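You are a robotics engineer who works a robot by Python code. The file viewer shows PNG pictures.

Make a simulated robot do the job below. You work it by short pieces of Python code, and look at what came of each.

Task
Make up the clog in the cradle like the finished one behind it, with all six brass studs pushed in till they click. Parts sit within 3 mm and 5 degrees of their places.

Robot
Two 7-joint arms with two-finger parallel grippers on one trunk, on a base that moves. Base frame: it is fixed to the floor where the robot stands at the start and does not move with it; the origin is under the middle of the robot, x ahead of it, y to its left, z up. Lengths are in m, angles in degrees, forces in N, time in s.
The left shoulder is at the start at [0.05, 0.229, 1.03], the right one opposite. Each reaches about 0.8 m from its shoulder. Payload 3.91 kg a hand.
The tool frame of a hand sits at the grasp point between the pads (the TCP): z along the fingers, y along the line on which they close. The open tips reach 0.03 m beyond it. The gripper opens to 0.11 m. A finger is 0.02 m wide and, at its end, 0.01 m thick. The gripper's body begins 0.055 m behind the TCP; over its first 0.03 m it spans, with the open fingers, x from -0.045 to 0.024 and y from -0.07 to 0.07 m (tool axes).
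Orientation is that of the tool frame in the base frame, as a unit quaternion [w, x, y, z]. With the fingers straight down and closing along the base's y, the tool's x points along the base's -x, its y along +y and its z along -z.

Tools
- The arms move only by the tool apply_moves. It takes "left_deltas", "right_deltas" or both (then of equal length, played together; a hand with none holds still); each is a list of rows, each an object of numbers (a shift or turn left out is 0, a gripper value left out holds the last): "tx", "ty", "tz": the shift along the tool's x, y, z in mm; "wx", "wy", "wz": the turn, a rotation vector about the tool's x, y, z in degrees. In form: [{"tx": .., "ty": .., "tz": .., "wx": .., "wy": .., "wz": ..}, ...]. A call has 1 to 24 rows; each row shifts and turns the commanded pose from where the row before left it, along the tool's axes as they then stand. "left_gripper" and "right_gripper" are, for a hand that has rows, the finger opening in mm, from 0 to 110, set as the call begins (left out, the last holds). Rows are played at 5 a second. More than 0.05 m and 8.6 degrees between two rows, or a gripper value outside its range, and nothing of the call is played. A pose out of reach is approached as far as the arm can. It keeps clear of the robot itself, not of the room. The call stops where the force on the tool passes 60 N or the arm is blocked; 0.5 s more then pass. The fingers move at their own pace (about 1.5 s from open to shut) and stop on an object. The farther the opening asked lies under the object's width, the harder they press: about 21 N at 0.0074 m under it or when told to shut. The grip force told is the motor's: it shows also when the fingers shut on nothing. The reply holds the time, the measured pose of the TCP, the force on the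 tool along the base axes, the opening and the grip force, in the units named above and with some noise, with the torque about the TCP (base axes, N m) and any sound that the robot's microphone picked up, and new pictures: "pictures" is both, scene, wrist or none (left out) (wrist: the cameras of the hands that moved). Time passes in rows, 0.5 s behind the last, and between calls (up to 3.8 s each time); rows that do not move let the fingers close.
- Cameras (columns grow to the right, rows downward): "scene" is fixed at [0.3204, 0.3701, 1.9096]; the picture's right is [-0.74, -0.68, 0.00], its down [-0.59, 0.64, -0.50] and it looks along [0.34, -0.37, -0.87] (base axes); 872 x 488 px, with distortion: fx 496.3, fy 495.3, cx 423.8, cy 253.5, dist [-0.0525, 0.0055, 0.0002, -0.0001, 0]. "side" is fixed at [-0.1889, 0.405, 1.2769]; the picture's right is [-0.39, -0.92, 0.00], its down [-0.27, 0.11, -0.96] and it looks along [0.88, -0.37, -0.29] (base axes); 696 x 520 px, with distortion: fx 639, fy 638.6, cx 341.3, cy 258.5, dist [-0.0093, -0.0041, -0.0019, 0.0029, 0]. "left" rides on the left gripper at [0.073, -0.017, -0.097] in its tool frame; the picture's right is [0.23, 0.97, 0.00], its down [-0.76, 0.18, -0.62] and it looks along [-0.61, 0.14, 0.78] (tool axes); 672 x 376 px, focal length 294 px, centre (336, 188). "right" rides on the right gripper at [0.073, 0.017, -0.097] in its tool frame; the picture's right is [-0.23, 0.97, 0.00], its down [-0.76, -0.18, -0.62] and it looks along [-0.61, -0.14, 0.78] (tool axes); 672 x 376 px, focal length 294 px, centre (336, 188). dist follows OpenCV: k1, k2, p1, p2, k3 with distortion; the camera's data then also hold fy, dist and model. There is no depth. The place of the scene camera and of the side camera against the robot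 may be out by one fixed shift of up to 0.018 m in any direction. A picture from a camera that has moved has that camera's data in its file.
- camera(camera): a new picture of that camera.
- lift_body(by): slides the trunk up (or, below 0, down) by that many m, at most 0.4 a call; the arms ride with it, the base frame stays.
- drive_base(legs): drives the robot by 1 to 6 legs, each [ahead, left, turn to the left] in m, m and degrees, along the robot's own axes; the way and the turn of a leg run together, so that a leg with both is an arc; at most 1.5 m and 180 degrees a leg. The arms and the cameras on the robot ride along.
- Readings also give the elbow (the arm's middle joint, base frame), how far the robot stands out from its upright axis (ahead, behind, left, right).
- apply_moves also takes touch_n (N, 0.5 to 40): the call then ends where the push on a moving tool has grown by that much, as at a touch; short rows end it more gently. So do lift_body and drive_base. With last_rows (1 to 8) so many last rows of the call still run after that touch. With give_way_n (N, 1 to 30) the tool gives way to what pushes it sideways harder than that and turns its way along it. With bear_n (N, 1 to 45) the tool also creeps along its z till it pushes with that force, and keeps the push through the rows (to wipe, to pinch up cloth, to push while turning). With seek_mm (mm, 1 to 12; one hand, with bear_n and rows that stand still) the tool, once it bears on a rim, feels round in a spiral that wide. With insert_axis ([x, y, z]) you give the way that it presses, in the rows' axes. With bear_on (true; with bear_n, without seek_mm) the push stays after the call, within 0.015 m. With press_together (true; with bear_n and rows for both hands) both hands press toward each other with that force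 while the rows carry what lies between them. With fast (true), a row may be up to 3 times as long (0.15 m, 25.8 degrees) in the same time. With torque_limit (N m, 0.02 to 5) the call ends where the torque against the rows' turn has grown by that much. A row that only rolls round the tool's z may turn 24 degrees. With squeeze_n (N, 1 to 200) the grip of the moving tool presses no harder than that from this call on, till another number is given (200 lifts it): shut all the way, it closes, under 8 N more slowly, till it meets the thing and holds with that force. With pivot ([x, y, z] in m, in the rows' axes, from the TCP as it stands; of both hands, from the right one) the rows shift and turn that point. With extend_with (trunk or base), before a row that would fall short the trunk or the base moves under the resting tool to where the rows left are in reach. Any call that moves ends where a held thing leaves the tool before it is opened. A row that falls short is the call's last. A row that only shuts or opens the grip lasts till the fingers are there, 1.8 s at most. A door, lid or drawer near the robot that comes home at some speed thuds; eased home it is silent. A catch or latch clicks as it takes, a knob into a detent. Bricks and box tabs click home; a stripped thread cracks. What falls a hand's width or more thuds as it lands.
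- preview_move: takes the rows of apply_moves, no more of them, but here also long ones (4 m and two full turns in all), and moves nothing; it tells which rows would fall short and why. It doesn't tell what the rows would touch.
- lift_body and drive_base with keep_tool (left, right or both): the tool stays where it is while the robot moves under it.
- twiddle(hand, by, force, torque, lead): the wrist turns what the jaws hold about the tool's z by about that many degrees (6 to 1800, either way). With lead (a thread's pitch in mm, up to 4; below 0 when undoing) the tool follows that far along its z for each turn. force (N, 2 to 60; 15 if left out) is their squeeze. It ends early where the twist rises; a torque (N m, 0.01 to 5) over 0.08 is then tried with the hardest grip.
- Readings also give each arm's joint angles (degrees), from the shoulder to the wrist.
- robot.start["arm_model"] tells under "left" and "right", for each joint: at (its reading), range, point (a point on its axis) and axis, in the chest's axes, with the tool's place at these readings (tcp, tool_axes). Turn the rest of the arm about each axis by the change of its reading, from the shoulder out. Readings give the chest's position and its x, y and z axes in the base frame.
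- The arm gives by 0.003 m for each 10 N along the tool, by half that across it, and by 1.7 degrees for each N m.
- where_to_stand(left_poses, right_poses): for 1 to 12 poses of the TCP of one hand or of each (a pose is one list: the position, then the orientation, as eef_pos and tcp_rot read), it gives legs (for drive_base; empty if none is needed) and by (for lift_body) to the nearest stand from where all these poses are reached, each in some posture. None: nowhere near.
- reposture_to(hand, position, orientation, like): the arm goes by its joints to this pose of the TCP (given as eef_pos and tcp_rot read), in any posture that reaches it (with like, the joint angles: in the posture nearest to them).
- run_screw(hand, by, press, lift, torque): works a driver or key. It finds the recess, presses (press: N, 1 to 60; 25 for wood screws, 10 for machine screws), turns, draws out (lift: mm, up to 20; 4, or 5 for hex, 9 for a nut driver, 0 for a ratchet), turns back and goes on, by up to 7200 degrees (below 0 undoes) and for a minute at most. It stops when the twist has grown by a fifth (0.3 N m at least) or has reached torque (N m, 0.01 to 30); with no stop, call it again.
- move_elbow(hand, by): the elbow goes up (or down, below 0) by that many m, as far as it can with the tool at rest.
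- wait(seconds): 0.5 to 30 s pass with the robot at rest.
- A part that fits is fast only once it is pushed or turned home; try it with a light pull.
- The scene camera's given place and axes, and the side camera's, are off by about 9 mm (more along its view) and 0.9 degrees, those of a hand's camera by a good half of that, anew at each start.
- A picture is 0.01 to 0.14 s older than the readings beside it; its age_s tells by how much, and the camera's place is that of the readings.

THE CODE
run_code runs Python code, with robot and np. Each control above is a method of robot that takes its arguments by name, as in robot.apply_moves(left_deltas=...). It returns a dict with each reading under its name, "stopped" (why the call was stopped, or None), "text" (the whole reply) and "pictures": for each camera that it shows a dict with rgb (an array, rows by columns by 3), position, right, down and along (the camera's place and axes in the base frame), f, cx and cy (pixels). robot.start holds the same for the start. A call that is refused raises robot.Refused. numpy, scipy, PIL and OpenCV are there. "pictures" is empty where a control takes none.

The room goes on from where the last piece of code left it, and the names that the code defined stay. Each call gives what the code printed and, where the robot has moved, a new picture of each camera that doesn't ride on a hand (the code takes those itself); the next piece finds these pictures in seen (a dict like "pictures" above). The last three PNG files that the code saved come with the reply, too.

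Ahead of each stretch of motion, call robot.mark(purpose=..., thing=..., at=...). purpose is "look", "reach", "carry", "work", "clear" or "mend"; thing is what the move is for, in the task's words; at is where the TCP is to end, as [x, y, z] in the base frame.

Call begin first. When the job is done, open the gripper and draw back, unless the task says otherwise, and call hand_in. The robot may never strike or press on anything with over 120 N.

Request:
begin()

```text
The code runs in /workdir/runs/start0.
clock: 0.0
left_eef_pos: [0.415, 0.3147, 1.2138]
left_tcp_rot: [0.001, -0.001, 1.0, 0.0]
left_force: [0.7, 0.3, 0.6]
left_torque: [0.03, 0.01, 0.02]
left_opening: 0.1101
left_finger_force: 0.0
left_joint angles: [-19.9, 146.1, 41.9, 67.6, 137.9, -112.7, 19.0]
left_elbow: [0.1536, 0.3877, 1.2726]
right_eef_pos: [0.4129, -0.0512, 1.1688]
right_tcp_rot: [0.001, 0.0, 1.0, 0.0]
right_force: [0.2, -0.1, 1.0]
right_torque: [-0.02, 0.0, -0.01]
right_opening: 0.11
right_finger_force: 0.0
right_joint angles: [128.4, 14.5, -83.9, 70.5, -57.4, 115.2, -114.4]
right_elbow: [0.2873, -0.2893, 1.2181]
trunk travel left (down, up): [-0.25, 0.253]
robot x, y, heading: [-0.0018, 0.0014, -0.1]
stands out: [0.46, 0.295, 0.462, 0.353]
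chest position: [0.0006, 0.001, 1.0288]
chest axes: [[1.0, 0.0, 0.0], [0.0, 1.0, 0.0], [0.0, 0.0, 1.0]]
at 0 s; pictures: scene, side
```

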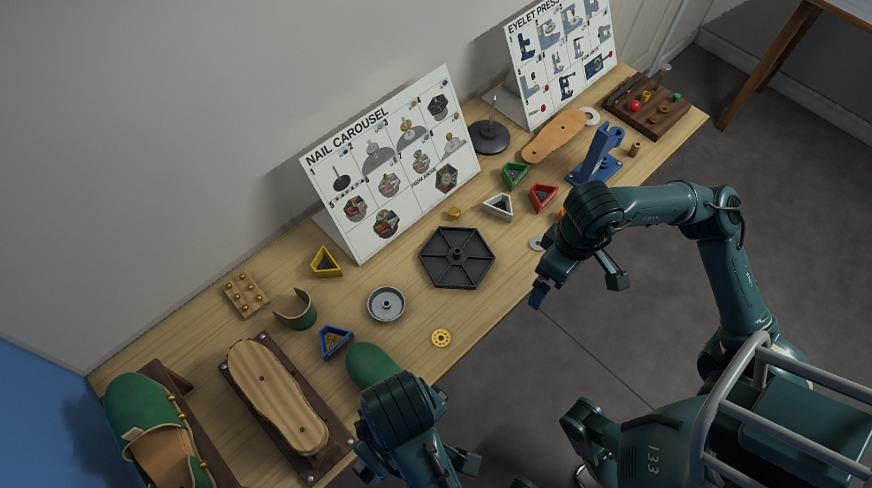

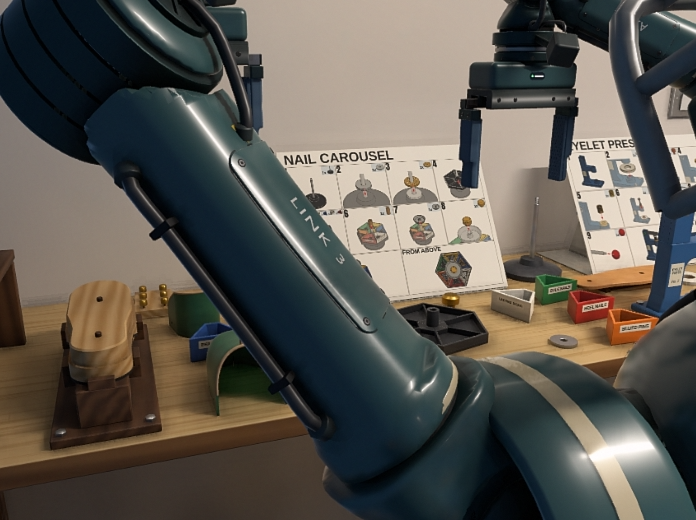

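```python
import os, cv2
from PIL import Image
print(os.getcwd())
print(robot.start.keys())
for k,v in robot.start.items():
    if k not in('pictures','text'): print(k, v)
P=robot.start['pictures']
for k,v in P.items():
    print(k,{a:b for a,b in v.items() if a!='rgb'})
def save(img,name,s=1,crop=None):
    im=Image.fromarray(np.asarray(img).astype(np.uint8))
    if crop: im=im.crop(crop)
    if s!=1: im=im.resize((int(im.width*s),int(im.height*s)),Image.BICUBIC)
    im.save(name)
L=robot.camera(camera='left'); R=robot.camera(camera='right')
print(L['text'])
print({a:b for a,b in L['pictures']['left'].items() if a!='rgb'})
save(P['scene']['rgb'],'a.png',3.5,(70,230,460,488))
save(L['pictures']['left']['rgb'],'b.png',2)
save(R['pictures']['right']['rgb'],'c.png',2)
```

```text
/workdir/runs/start0
dict_keys(['stopped', 'text', 'clock', 'left_eef_pos', 'left_tcp_rot', 'left_force', 'left_torque', 'left_opening', 'left_finger_force', 'left_joint angles', 'left_elbow', 'right_eef_pos', 'right_tcp_rot', 'right_force', 'right_torque', 'right_opening', 'right_finger_force', 'right_joint angles', 'right_elbow', 'trunk travel left (down, up)', 'robot x, y, heading', 'stands out', 'chest position', 'chest axes', 'pictures', 'arm_model'])
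stopped None
clock 0.0
left_eef_pos [0.415, 0.3147, 1.2138]
left_tcp_rot [0.001, -0.001, 1.0, 0.0]
left_force [0.7, 0.3, 0.6]
left_torque [0.03, 0.01, 0.02]
left_opening 0.1101
left_finger_force 0.0
left_joint angles [-19.9, 146.1, 41.9, 67.6, 137.9, -112.7, 19.0]
left_elbow [0.1536, 0.3877, 1.2726]
right_eef_pos [0.4129, -0.0512, 1.1688]
right_tcp_rot [0.001, 0.0, 1.0, 0.0]
right_force [0.2, -0.1, 1.0]
right_torque [-0.02, 0.0, -0.01]
right_opening 0.11
right_finger_force 0.0
right_joint angles [128.4, 14.5, -83.9, 70.5, -57.4, 115.2, -114.4]
right_elbow [0.2873, -0.2893, 1.2181]
trunk travel left (down, up) [-0.25, 0.253]
robot x, y, heading [-0.0018, 0.0014, -0.1]
stands out [0.46, 0.295, 0.462, 0.353]
chest position [0.0006, 0.001, 1.0288]
chest axes [[1.0, 0.0, 0.0], [0.0, 1.0, 0.0], [0.0, 0.0, 1.0]]
arm_model {'left': {'at': [-19.95, 146.08, 41.93, 67.59, 137.89, -112.72, 19.03], 'range': [[-66.0, 170.0], [-23.0, 147.0], [-147.0, 147.0], [2.0, 144.0], [-164.0, 164.0], [-115.0, 115.0], [-172.0, 172.0]], 'point': [[0.05, 0.1646, 0.0], [0.05, 0.229, 0.0], [0.0763, 0.2809, 0.0725], [0.1543, 0.3909, 0.2437], [0.2369, 0.3767, 0.2946], [0.4149, 0.3155, 0.3734], [0.4149, 0.3155, 0.3184]], 'axis': [[0.0, -1.0, 0.0], [0.94, 0.0, -0.3412], [-0.2831, -0.558, -0.78], [0.4864, 0.6174, -0.6182], [-0.8721, 0.2999, -0.3867], [-0.3251, -0.9457, -0.0002], [-0.0006, 0.0, 1.0]], 'slides': [False, False, False, False, False, False, False], 'tcp': [0.415, 0.3155, 0.1834], 'tool_axes': [[-1.0, -0.0011, -0.0006], [-0.0011, 1.0, 0.0], [0.0006, 0.0, -1.0]]}, 'right': {'at': [128.41, 14.48, -83.85, 70.53, -57.39, 115.16, -114.39], 'range': [[-66.0, 170.0], [-23.0, 147.0], [-147.0, 147.0], [2.0, 144.0], [-164.0, 164.0], [-115.0, 115.0], [-172.0, 172.0]], 'point': [[0.05, -0.1646, 0.0], [0.05,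 -0.229, 0.0], [0.1206, -0.2522, 0.0559], [0.2878, -0.2872, 0.1912], [0.3371, -0.2192, 0.2418], [0.4134, -0.0511, 0.3286], [0.4134, -0.0511, 0.2736]], 'axis': [[0.0, -1.0, 0.0], [0.6213, 0.0, -0.7836], [0.7587, -0.25, 0.6015], [-0.6387, -0.1037, 0.7625], [0.3738, 0.8243, 0.4252], [-0.9107, 0.413, 0.0001], [-0.0001, 0.0, -1.0]], 'slides': [False, False, False, False, False, False, False], 'tcp': [0.4133, -0.0511, 0.1386], 'tool_axes': [[-1.0, 0.0001, 0.0001], [0.0001, 1.0, 0.0], [-0.0001, 0.0, -1.0]]}}
scene {'position': array([0.3204, 0.3701, 1.9096]), 'right': array([-0.7375, -0.6753,  0.    ]), 'down': array([-0.5858,  0.6397, -0.4976]), 'along': array([ 0.3361, -0.367 , -0.8674]), 'f': 496.3, 'cx': 423.8, 'cy': 253.5, 'fy': 495.3, 'dist': array([-0.0525,  0.0055,  0.0002, -0.0001,  0.    ]), 'model': 'radial', 'age_s': 0.042}
right {'position': array([ 0.3404, -0.0342,  1.2663]), 'right': array([ 2.266e-01,  9.740e-01, -5.000e-04]), 'down': array([ 0.7616, -0.1769,  0.6234]), 'along': array([ 0.6071, -0.1416, -0.7819]), 'f': 294.5, 'cx': 336.0, 'cy': 188.0, 'age_s': 0.044}
left {'position': array([0.341 , 0.2992, 1.309 ]), 'right': array([-2.296e-01,  9.733e-01,  9.000e-04]), 'down': array([0.761 , 0.1791, 0.6235]), 'along': array([ 0.6067,  0.1438, -0.7818]), 'f': 294.5, 'cx': 336.0, 'cy': 188.0, 'age_s': 0.038}
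side {'position': array([-0.1889,  0.405 ,  1.2769]), 'right': array([-0.3902, -0.9207,  0.    ]), 'down': array([-0.2652,  0.1124, -0.9576]), 'along': array([ 0.8817, -0.3736, -0.288 ]), 'f': 639.0, 'cx': 341.3, 'cy': 258.5, 'fy': 638.6, 'dist': array([-0.0093, -0.0041, -0.0019,  0.0029,  0.    ]), 'model': 'radial', 'age_s': 0.022}
taken
{'position': array([0.341 , 0.2992, 1.309 ]), 'right': array([-2.296e-01,  9.733e-01,  9.000e-04]), 'down': array([0.761 , 0.1791, 0.6235]), 'along': array([ 0.6067,  0.1438, -0.7818]), 'f': 294.5, 'cx': 336.0, 'cy': 188.0, 'age_s': 0.038}
at 0 s; pictures: a.png, b.png, c.png
```

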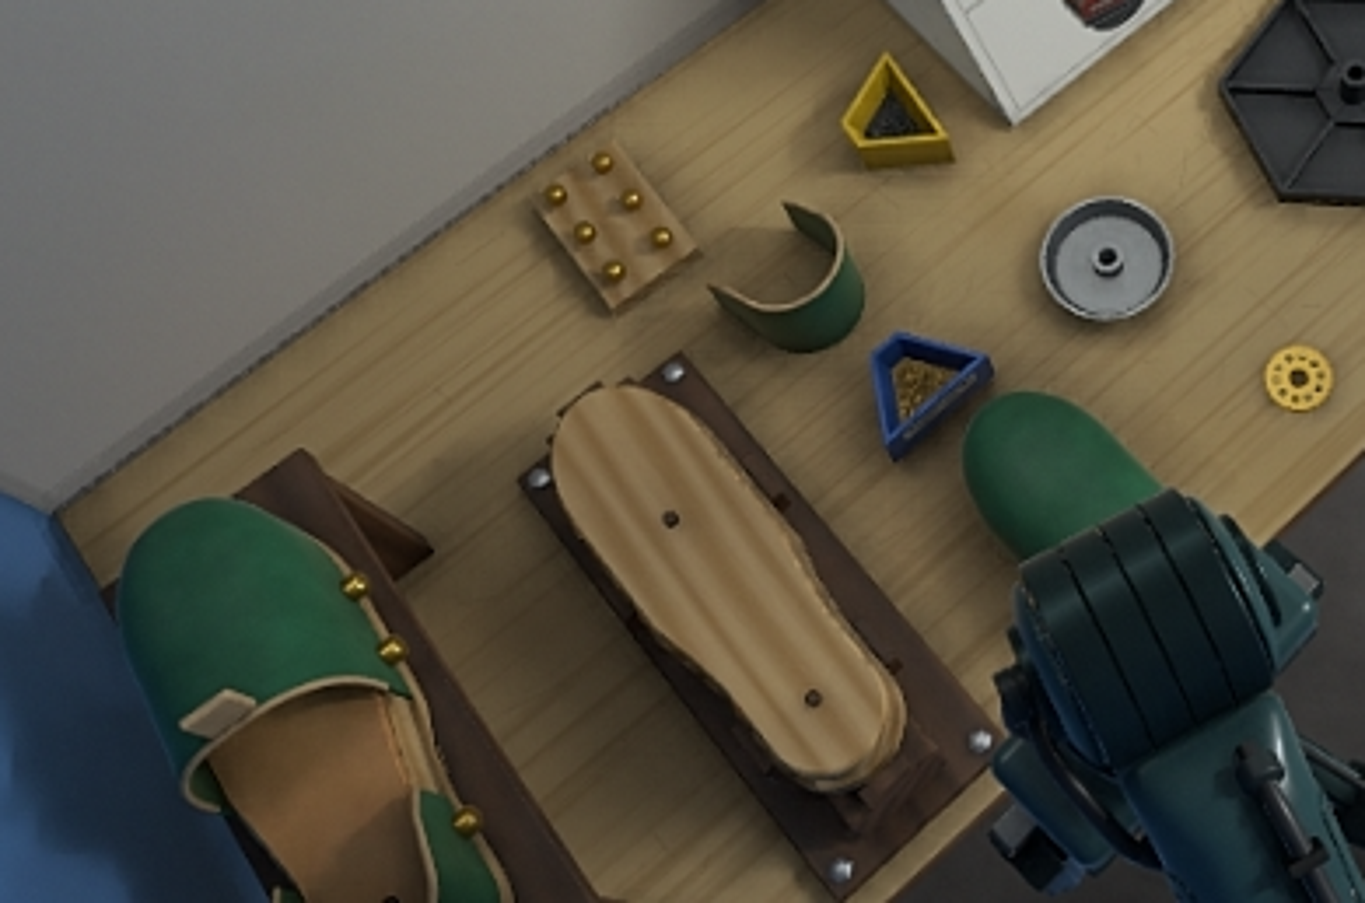

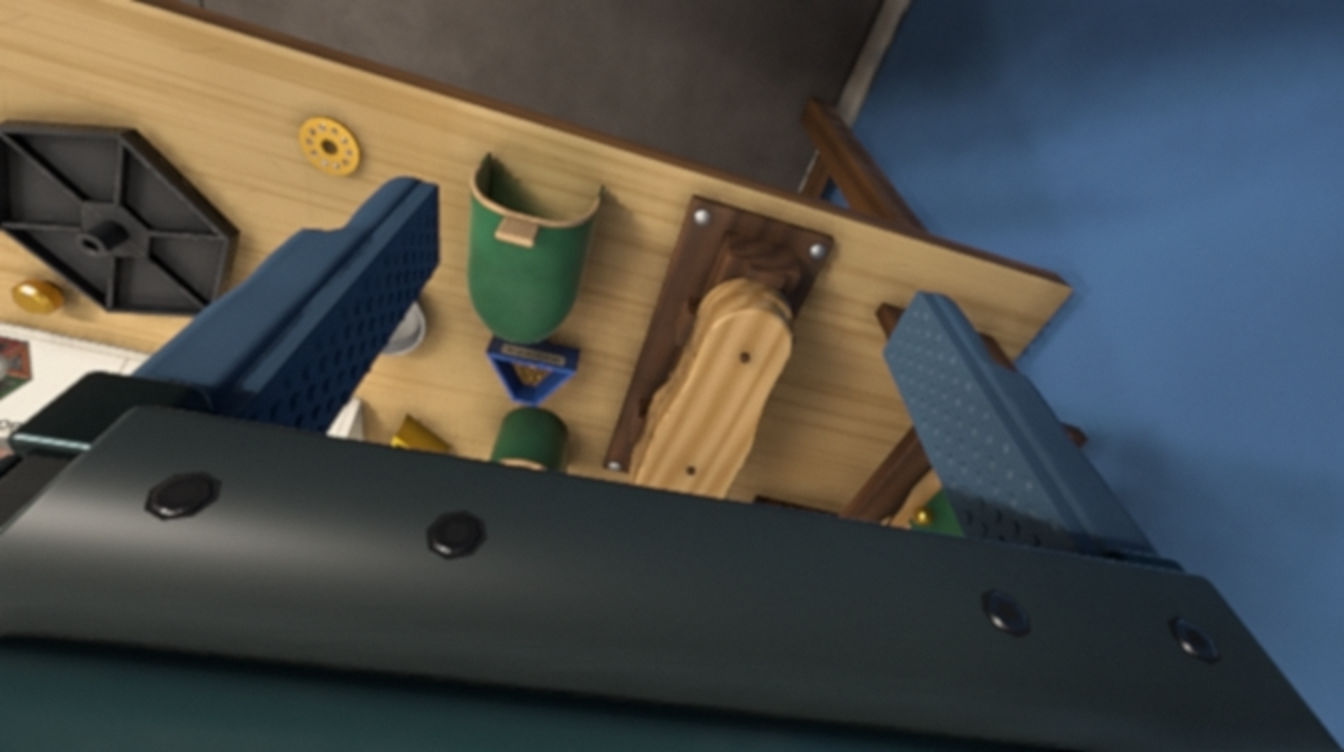

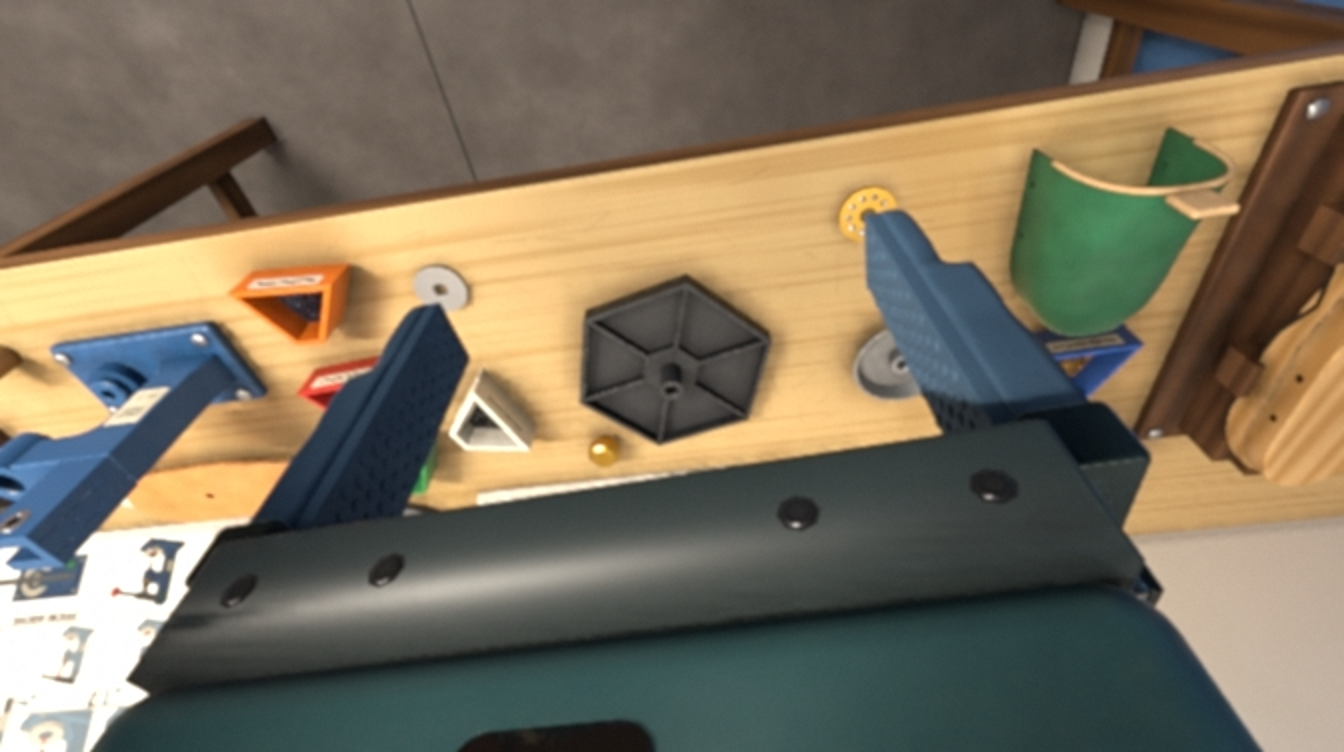

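```python
save(P['scene']['rgb'],'a.png',7,(90,350,270,488))
save(P['scene']['rgb'],'b.png',5,(450,50,720,230))
save(P['side']['rgb'],'c.png',4,(0,230,330,470))
```

```text
at 0 s; pictures: a.png, b.png, c.png
```

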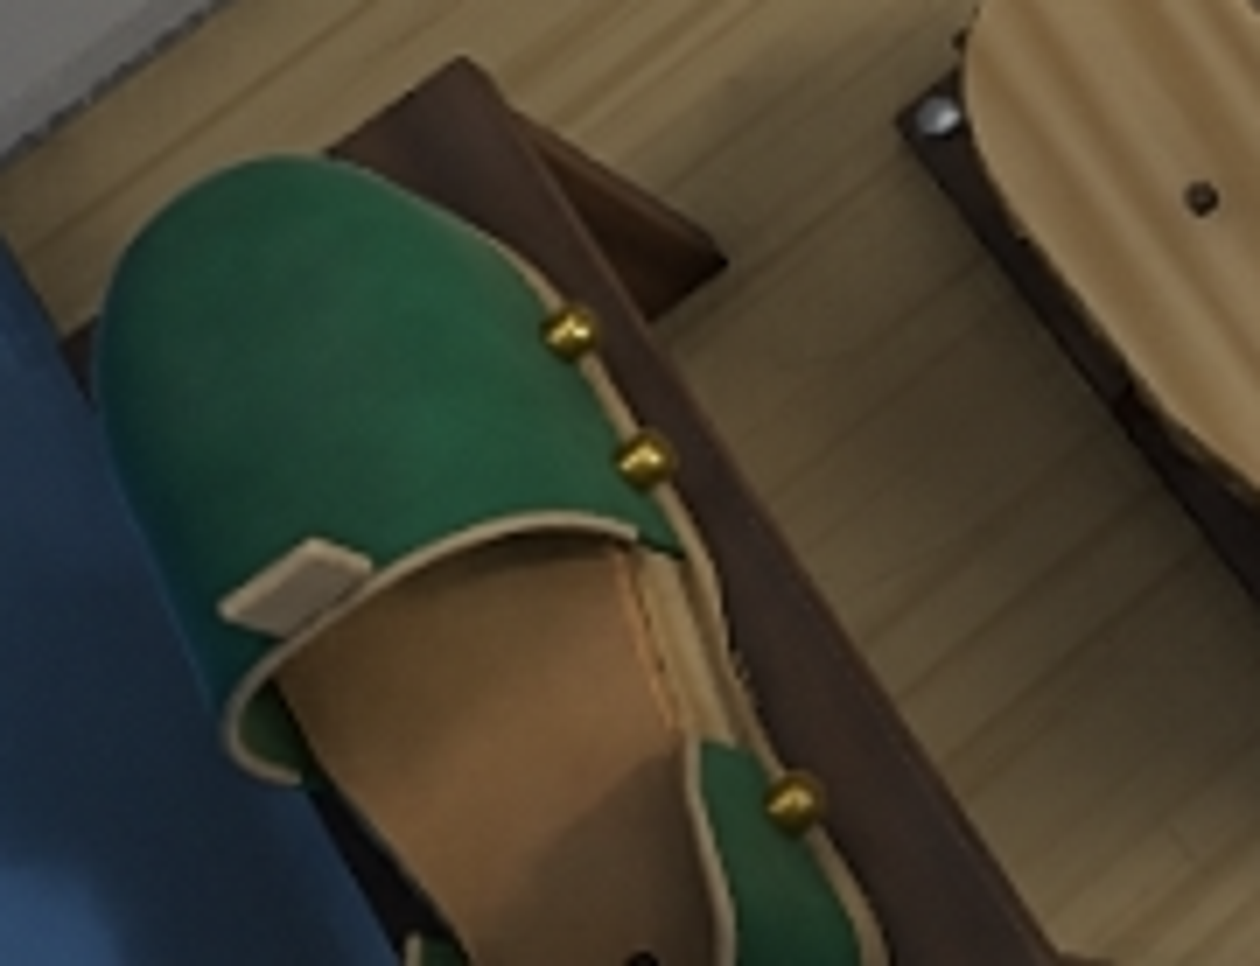

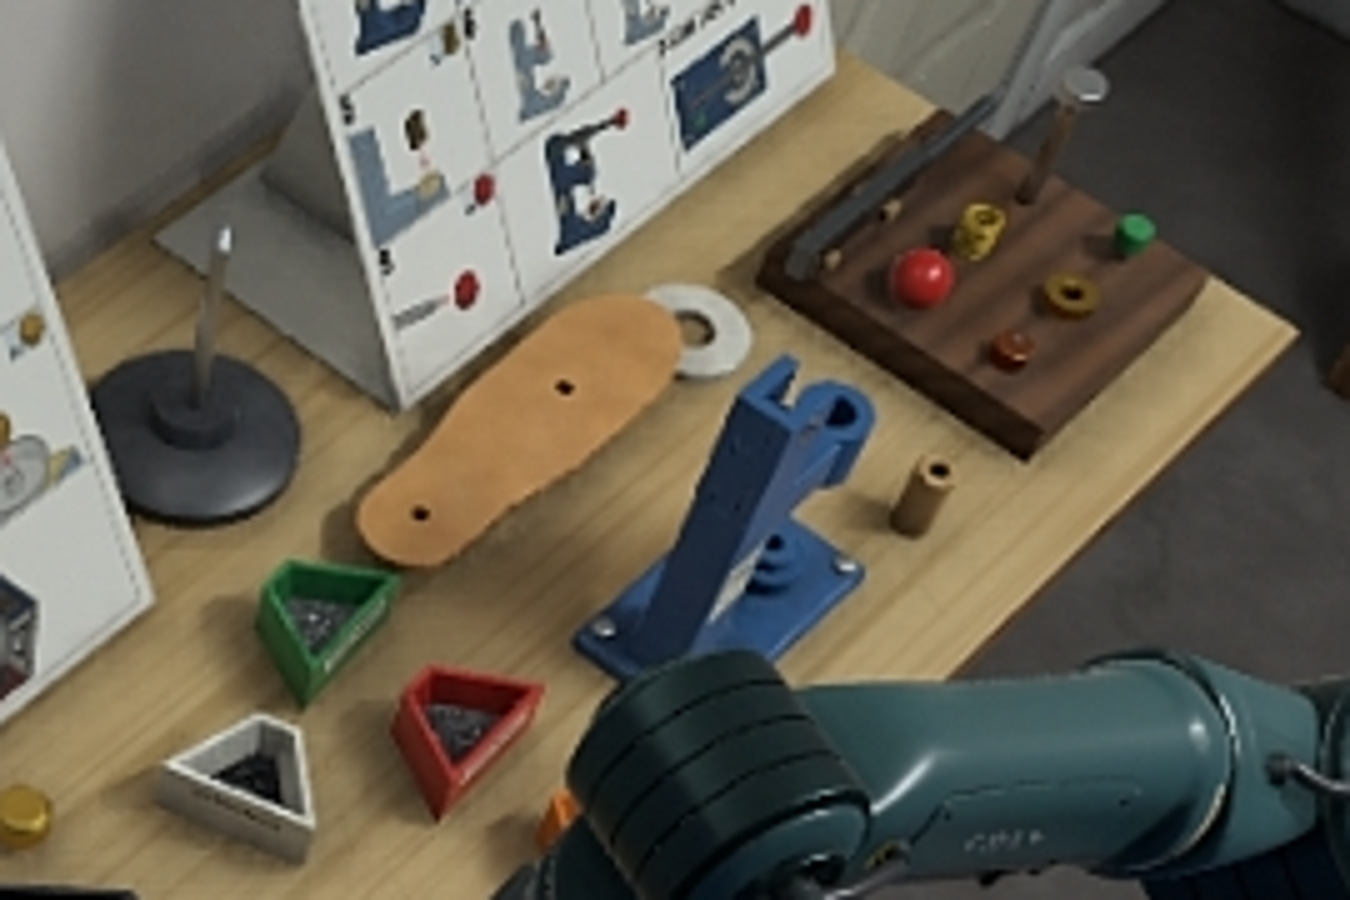

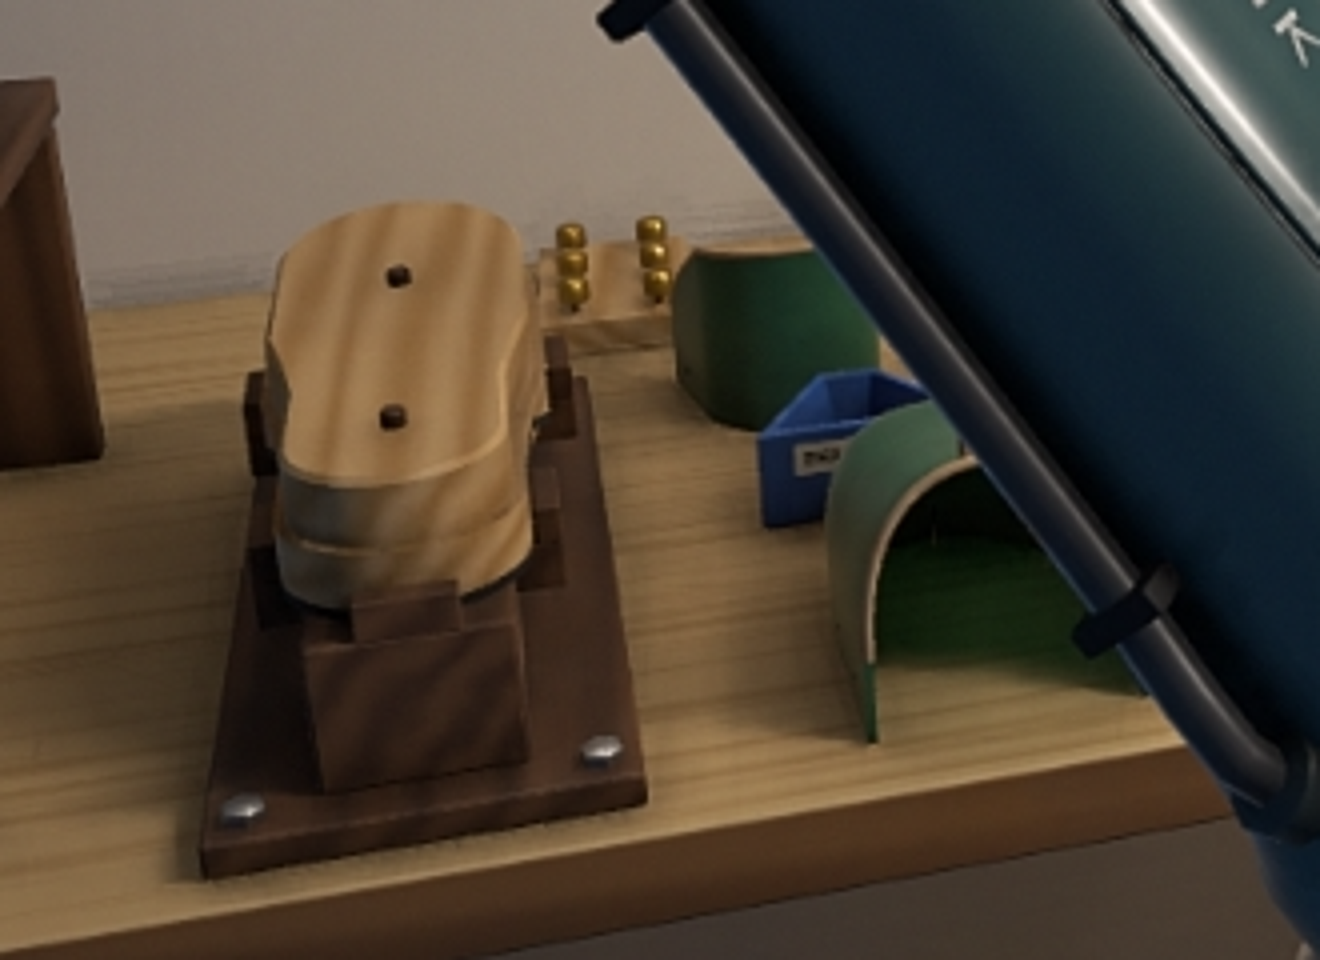

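```python
from scipy.spatial.transform import Rotation as Rot
from scipy.optimize import least_squares
import copy, pickle
np.set_printoptions(precision=4,suppress=True,linewidth=160)
def camR(c): 
    M=np.array([c['right'],c['down'],c['along']],float)
    u,s,vt=np.linalg.svd(M); return u@vt
def camK(c): return np.array([[c['f'],0,c['cx']],[0,c.get('fy',c['f']),c['cy']],[0,0,1.]])
def camD(c): return np.array(c.get('dist',np.zeros(5)),float)
def proj(c,X):
    X=np.atleast_2d(np.array(X,float)); Xc=(X-c['position'])@camR(c).T
    uv,_=cv2.projectPoints(Xc,np.zeros(3),np.zeros(3),camK(c),camD(c)); return uv[:,0,:]
def ray(c,uv):
    p=cv2.undistortPoints(np.array([[uv]],float),camK(c),camD(c))[0,0]
    d=camR(c).T@np.array([p[0],p[1],1]); return d/np.linalg.norm(d)
def onz(c,uv,z):
    d=ray(c,uv); return c['position']+d*(z-c['position'][2])/d[2]
def tri(obs):
    A=np.zeros((3,3));b=np.zeros(3)
    for c,uv in obs:
        d=ray(c,uv);M=np.eye(3)-np.outer(d,d);A+=M;b+=M@c['position']
    X=np.linalg.solve(A,b)
    return X,[np.round(proj(c,X)[0]-np.array(uv),1) for c,uv in obs]
def snap(cam,n=6):
    cs=[robot.camera(camera=cam)['pictures'][cam] for i in range(n)]
    c=dict(cs[-1]); c['rgb']=np.mean([x['rgb'].astype(float) for x in cs],0)
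    for k in('position','right','down','along'): c[k]=np.mean([x[k] for x in cs],0)
    return c
from PIL import ImageDraw
def view(c,name,crop=None,s=4,pts=None,gain=1.0,gamma=1.0,grid=10,lines=None):
    img=c['rgb'] if isinstance(c,dict) else c
    img=np.clip(255*(np.clip(np.asarray(img,float)*gain,0,255)/255)**gamma,0,255).astype(np.uint8)
    if crop is None: crop=(0,0,img.shape[1],img.shape[0])
    crop=tuple(int(x) for x in crop)
    im=Image.fromarray(img).crop(crop); im=im.resize((int(im.width*s),int(im.height*s)),Image.BICUBIC)
    d=ImageDraw.Draw(im)
    f=lambda u,v:((u-crop[0]+.5)*s,(v-crop[1]+.5)*s)
    if grid:
        for u in range((crop[0]//grid+1)*grid,crop[2],grid):
            x,_=f(u,0); d.line([(x,0),(x,8)],fill=(255,255,0)); d.text((x-8,9),str(u),fill=(255,255,0))
        for v in range((crop[1]//grid+1)*grid,crop[3],grid):
            _,y=f(0,v); d.line([(0,y),(8,y)],fill=(255,255,0)); d.text((10,y-5),str(v),fill=(255,255,0))
    if pts is not None:
        for p in pts:
            x,y=f(*p[:2]); d.line([(x-4,y),(x+4,y)],fill=(255,0,0)); d.line([(x,y-4),(x,y+4)],fill=(255,0,0))
    if lines is not None:
        cols=[(255,0,0),(0,255,255),(255,0,255),(255,255,0),(255,255,255)]
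        for i,l in enumerate(lines): d.line([f(*p) for p in l],fill=cols[i%5])
    im.save(name)
S0=snap('scene');D0=snap('side');L0=snap('left');R0=snap('right')
print(robot.camera(camera='left').keys())
view(S0,'a.png',(200,320,370,488),7,gamma=.8)
view(L0,'b.png',(210,60,450,270),5,gamma=.9)
view(R0,'c.png',(480,30,672,260),5)
```

```text
dict_keys(['stopped', 'text', 'taken', 'pictures'])
at 0 s; pictures: a.png, b.png, c.png
```

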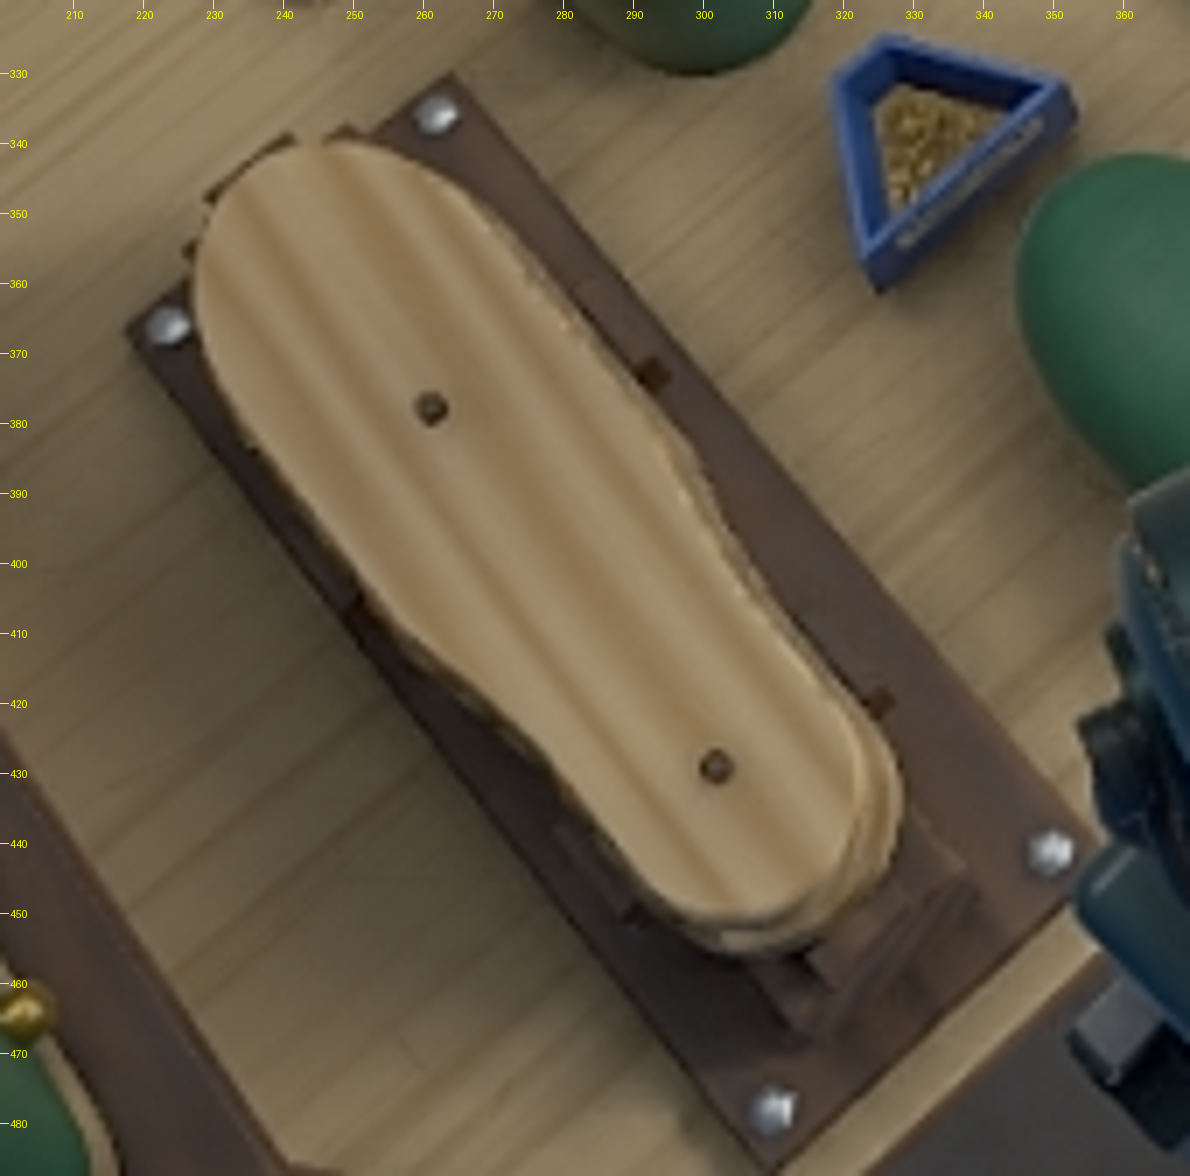

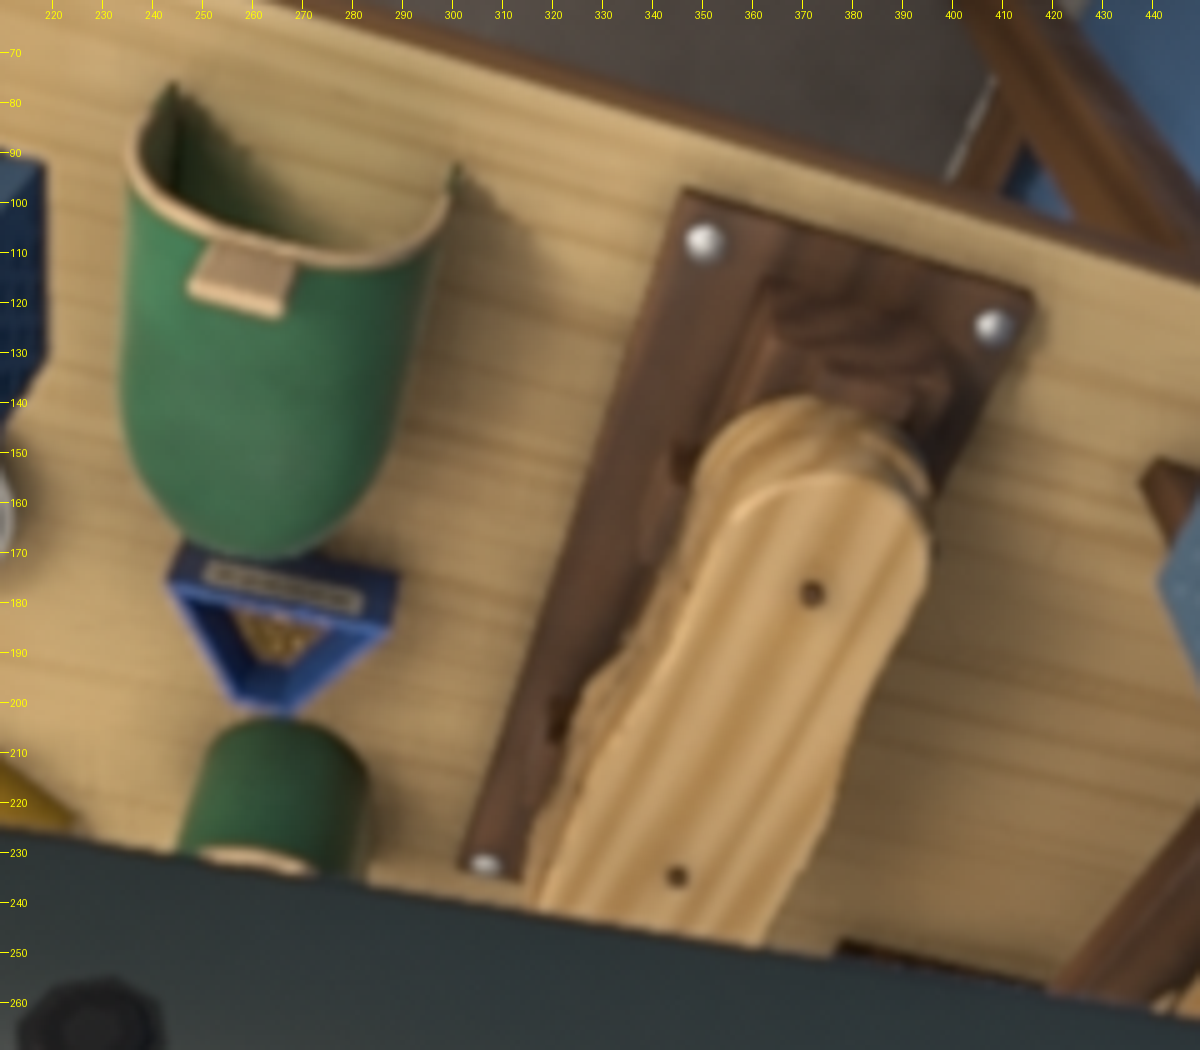

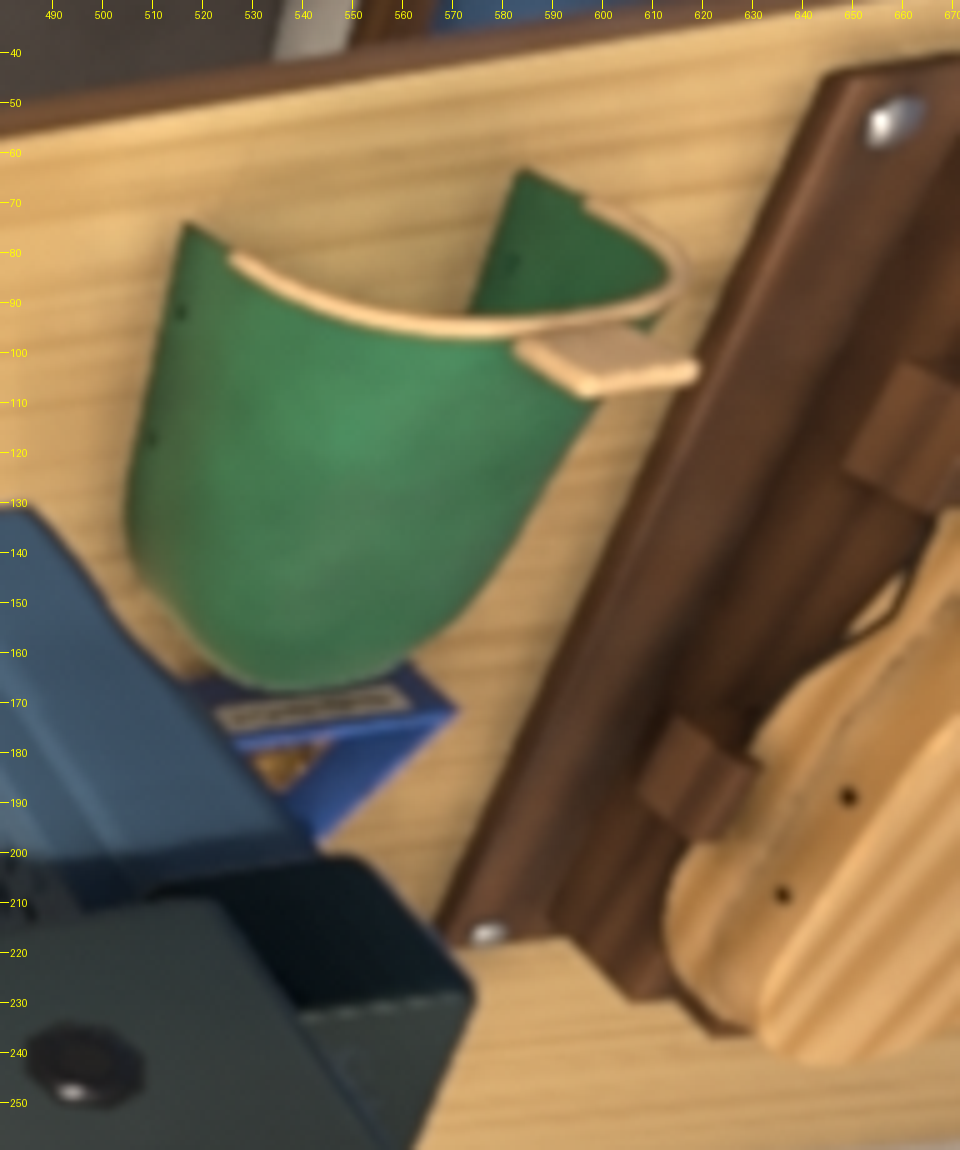

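```python
view(D0,'a.png',(30,265,250,460),5.5,gamma=.75)
view(S0,'b.png',(210,235,370,345),7.5,gamma=.8)
view(D0,'c.png',(420,190,696,380),4.5,gamma=.8,grid=20)
```

```text
at 0 s; pictures: a.png, b.png, c.png
```

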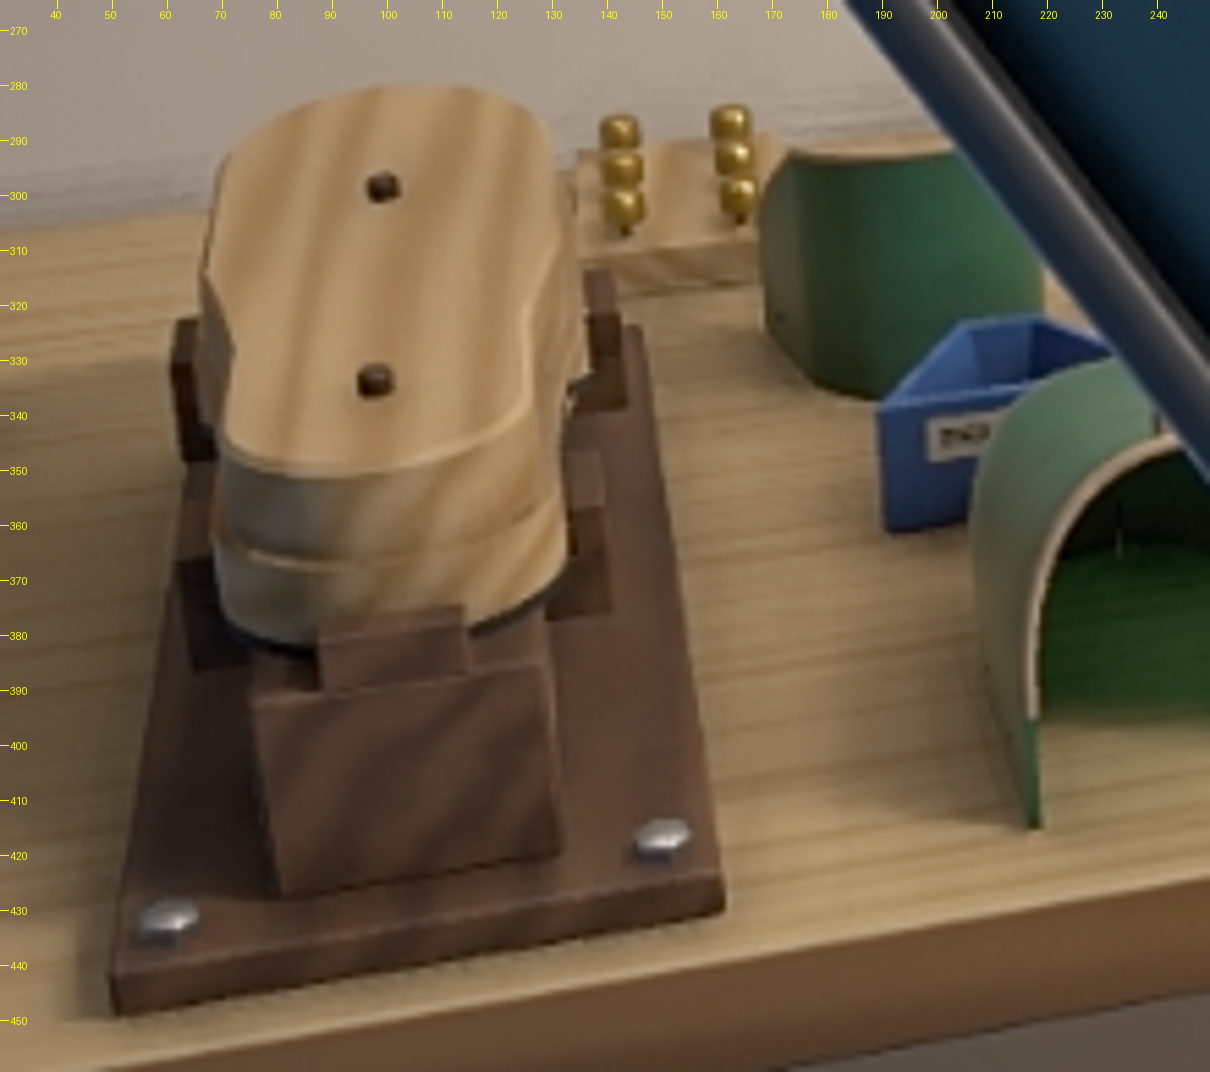

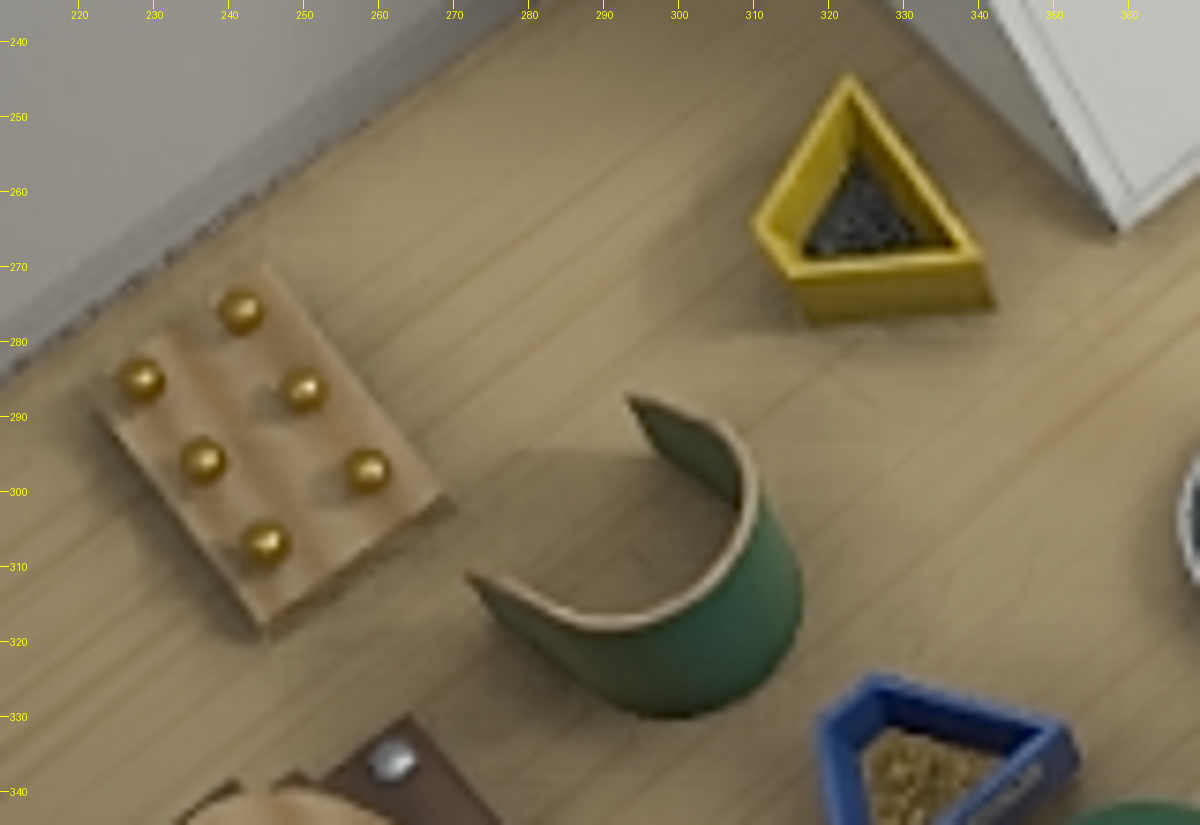

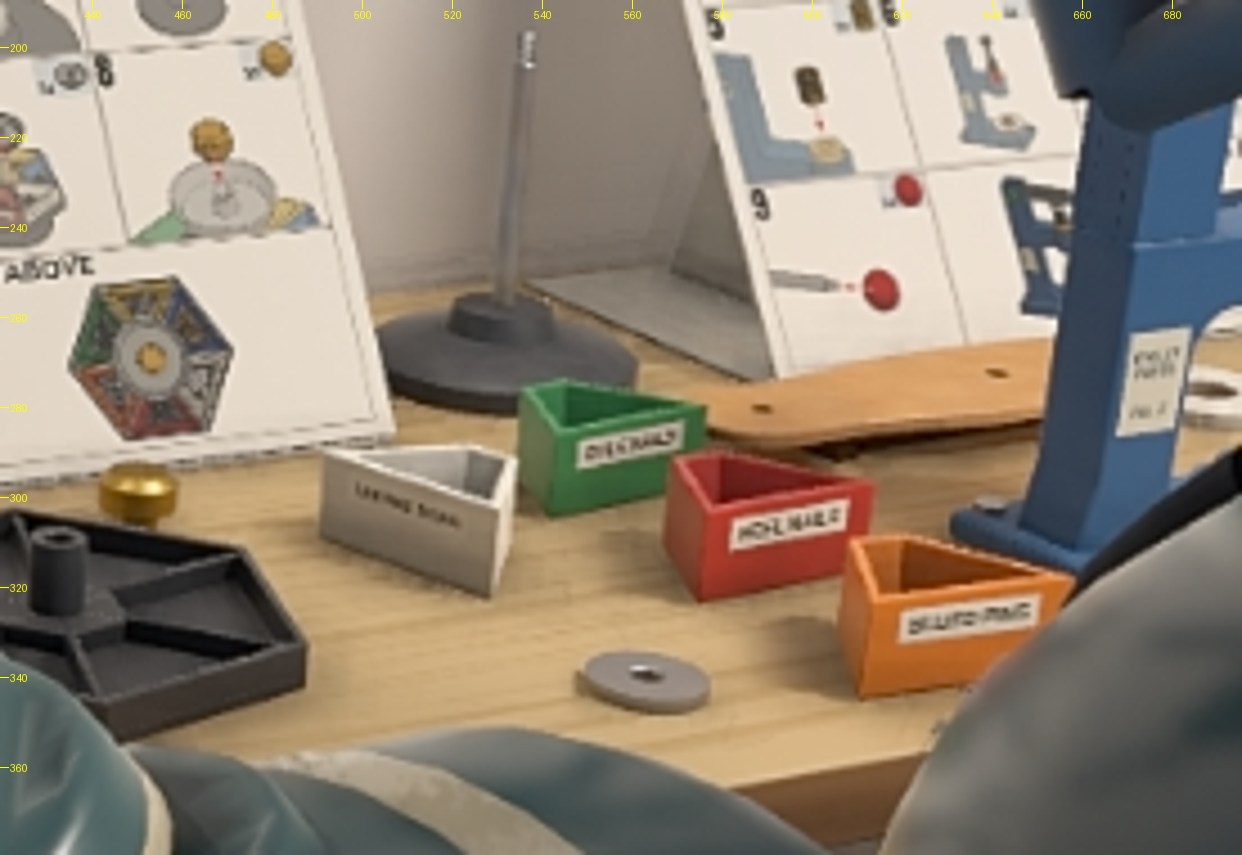

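```python
cams={'S':S0,'D':D0,'L0':L0,'R0':R0}
OBS={
'boltA':{'S':(349.6,441.3),'D':(150,416.7),'L0':(350.3,108),'R0':(658.5,54)},
'boltB':{'S':(310,478.2),'D':(60.3,431.3),'L0':(408.2,125)},
'boltC':{'S':(261.8,336),'L0':(306.5,232.3),'R0':(577.3,216.2)},
'pegH':{'S':(301.7,429),'D':(97.6,333.6),'L0':(372,178.2)},
'pegT':{'S':(261,378),'D':(99,298.3),'L0':(345,235)},
's3l':{'S':(228.3,285),'D':(142.2,288.3)},'s3r':{'S':(241.5,275.8),'D':(162.3,286.5)},
's2l':{'S':(236.7,296),'D':(142.5,295)},'s2r':{'S':(250,286.3),'D':(163,293.2)},
's1l':{'S':(244.8,306.8),'D':(143,302)},'s1r':{'S':(258.5,297.2),'D':(163.7,300)},
'inH':{'S':(533.7,152.1),'D':(589,280.3),'R0':(105,247.3)},
'inT':{'S':(562.5,126.9),'D':(641,272.3)},
'gear':{'S':(440.6,337.5),'L0':(164.3,73)},
'knob':{'S':(454.3,212.3),'D':(450.3,298),'L0':(19,147.5),'R0':(301.3,225)},
'vampcornerL':{'D':(217.7,415),'L0':(301,92.5),'R0':(584,63.5)},
'vampcornerR':{'L0':(244.2,76),'R0':(517,74)},
}
for k,o in OBS.items():
    print(k,*tri([(cams[c],uv) for c,uv in o.items()]))
view(R0,'a.png',(0,100,340,290),4,grid=20)
view(S0,'b.png',(420,180,600,360),6,gamma=.8)
view(L0,'c.png',(0,30,230,230),5,gamma=.9)
```

```text
boltA [0.5342 0.3545 0.8629] [array([0.8, 4.3]), array([-1.7,  4.8]), array([-8.7,  4.7]), array([ 6.8, -0.5])]
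boltB [0.5356 0.4554 0.8727] [array([1.2, 6.2]), array([-2.2, -0.3]), array([-6.8,  4.3])]
boltC [0.8522 0.3397 0.8419] [array([-2.1,  5.8]), array([-4.4,  1.1]), array([-1.4,  1.3])]
pegH [0.5916 0.4025 0.9624] [array([1.1, 5.9]), array([-2.6,  1.3]), array([-7.3,  5.1])]
pegT [0.724  0.3943 0.9603] [array([0.2, 5.4]), array([-2.3,  2.3]), array([-6.5,  4.7])]
s3l [0.9992 0.3062 0.8777] [array([-0.9,  0.6]), array([ 1.3, -0.2])]
s3r [0.996  0.27   0.8775] [array([-0.8,  0.5]), array([ 1.2, -0.1])]
s2l [0.9619 0.31   0.8774] [array([-0.9,  0.6]), array([ 1.3, -0.2])]
s2r [0.9595 0.2735 0.8766] [array([-0.9,  0.6]), array([ 1.4, -0.2])]
s1l [0.9267 0.3134 0.8764] [array([-0.7,  0.6]), array([ 1.2, -0.1])]
s1r [0.9227 0.2775 0.8765] [array([-0.9,  0.7]), array([ 1.4, -0.2])]
inH [ 0.6894 -0.51    0.8938] [array([ 9.9, -0.1]), array([13.1, -5.8]), array([32.7,  1.5])]
inT [ 0.7115 -0.6386  0.8756] [array([-0.4,  0.2]), array([ 0.6, -0.2])]
gear [0.5784 0.0313 0.7562] [array([-1. ,  0.1]), array([-1.2, -1.1])]
knob [ 0.7423 -0.2027  0.86  ] [array([-0.8,  5.4]), array([-1.6,  6.4]), array([-10.6,   4.2]), array([-1.9,  4.6])]
vampcornerL [0.5285 0.2746 0.8491] [array([-2.8,  5.4]), array([-7.2,  2.4]), array([ 7.1, -2.8])]
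vampcornerR [0.5295 0.1909 0.827 ] [array([-0.5,  2.7]), array([ 0.1, -3.2])]
at 0 s; pictures: a.png, b.png, c.png
```

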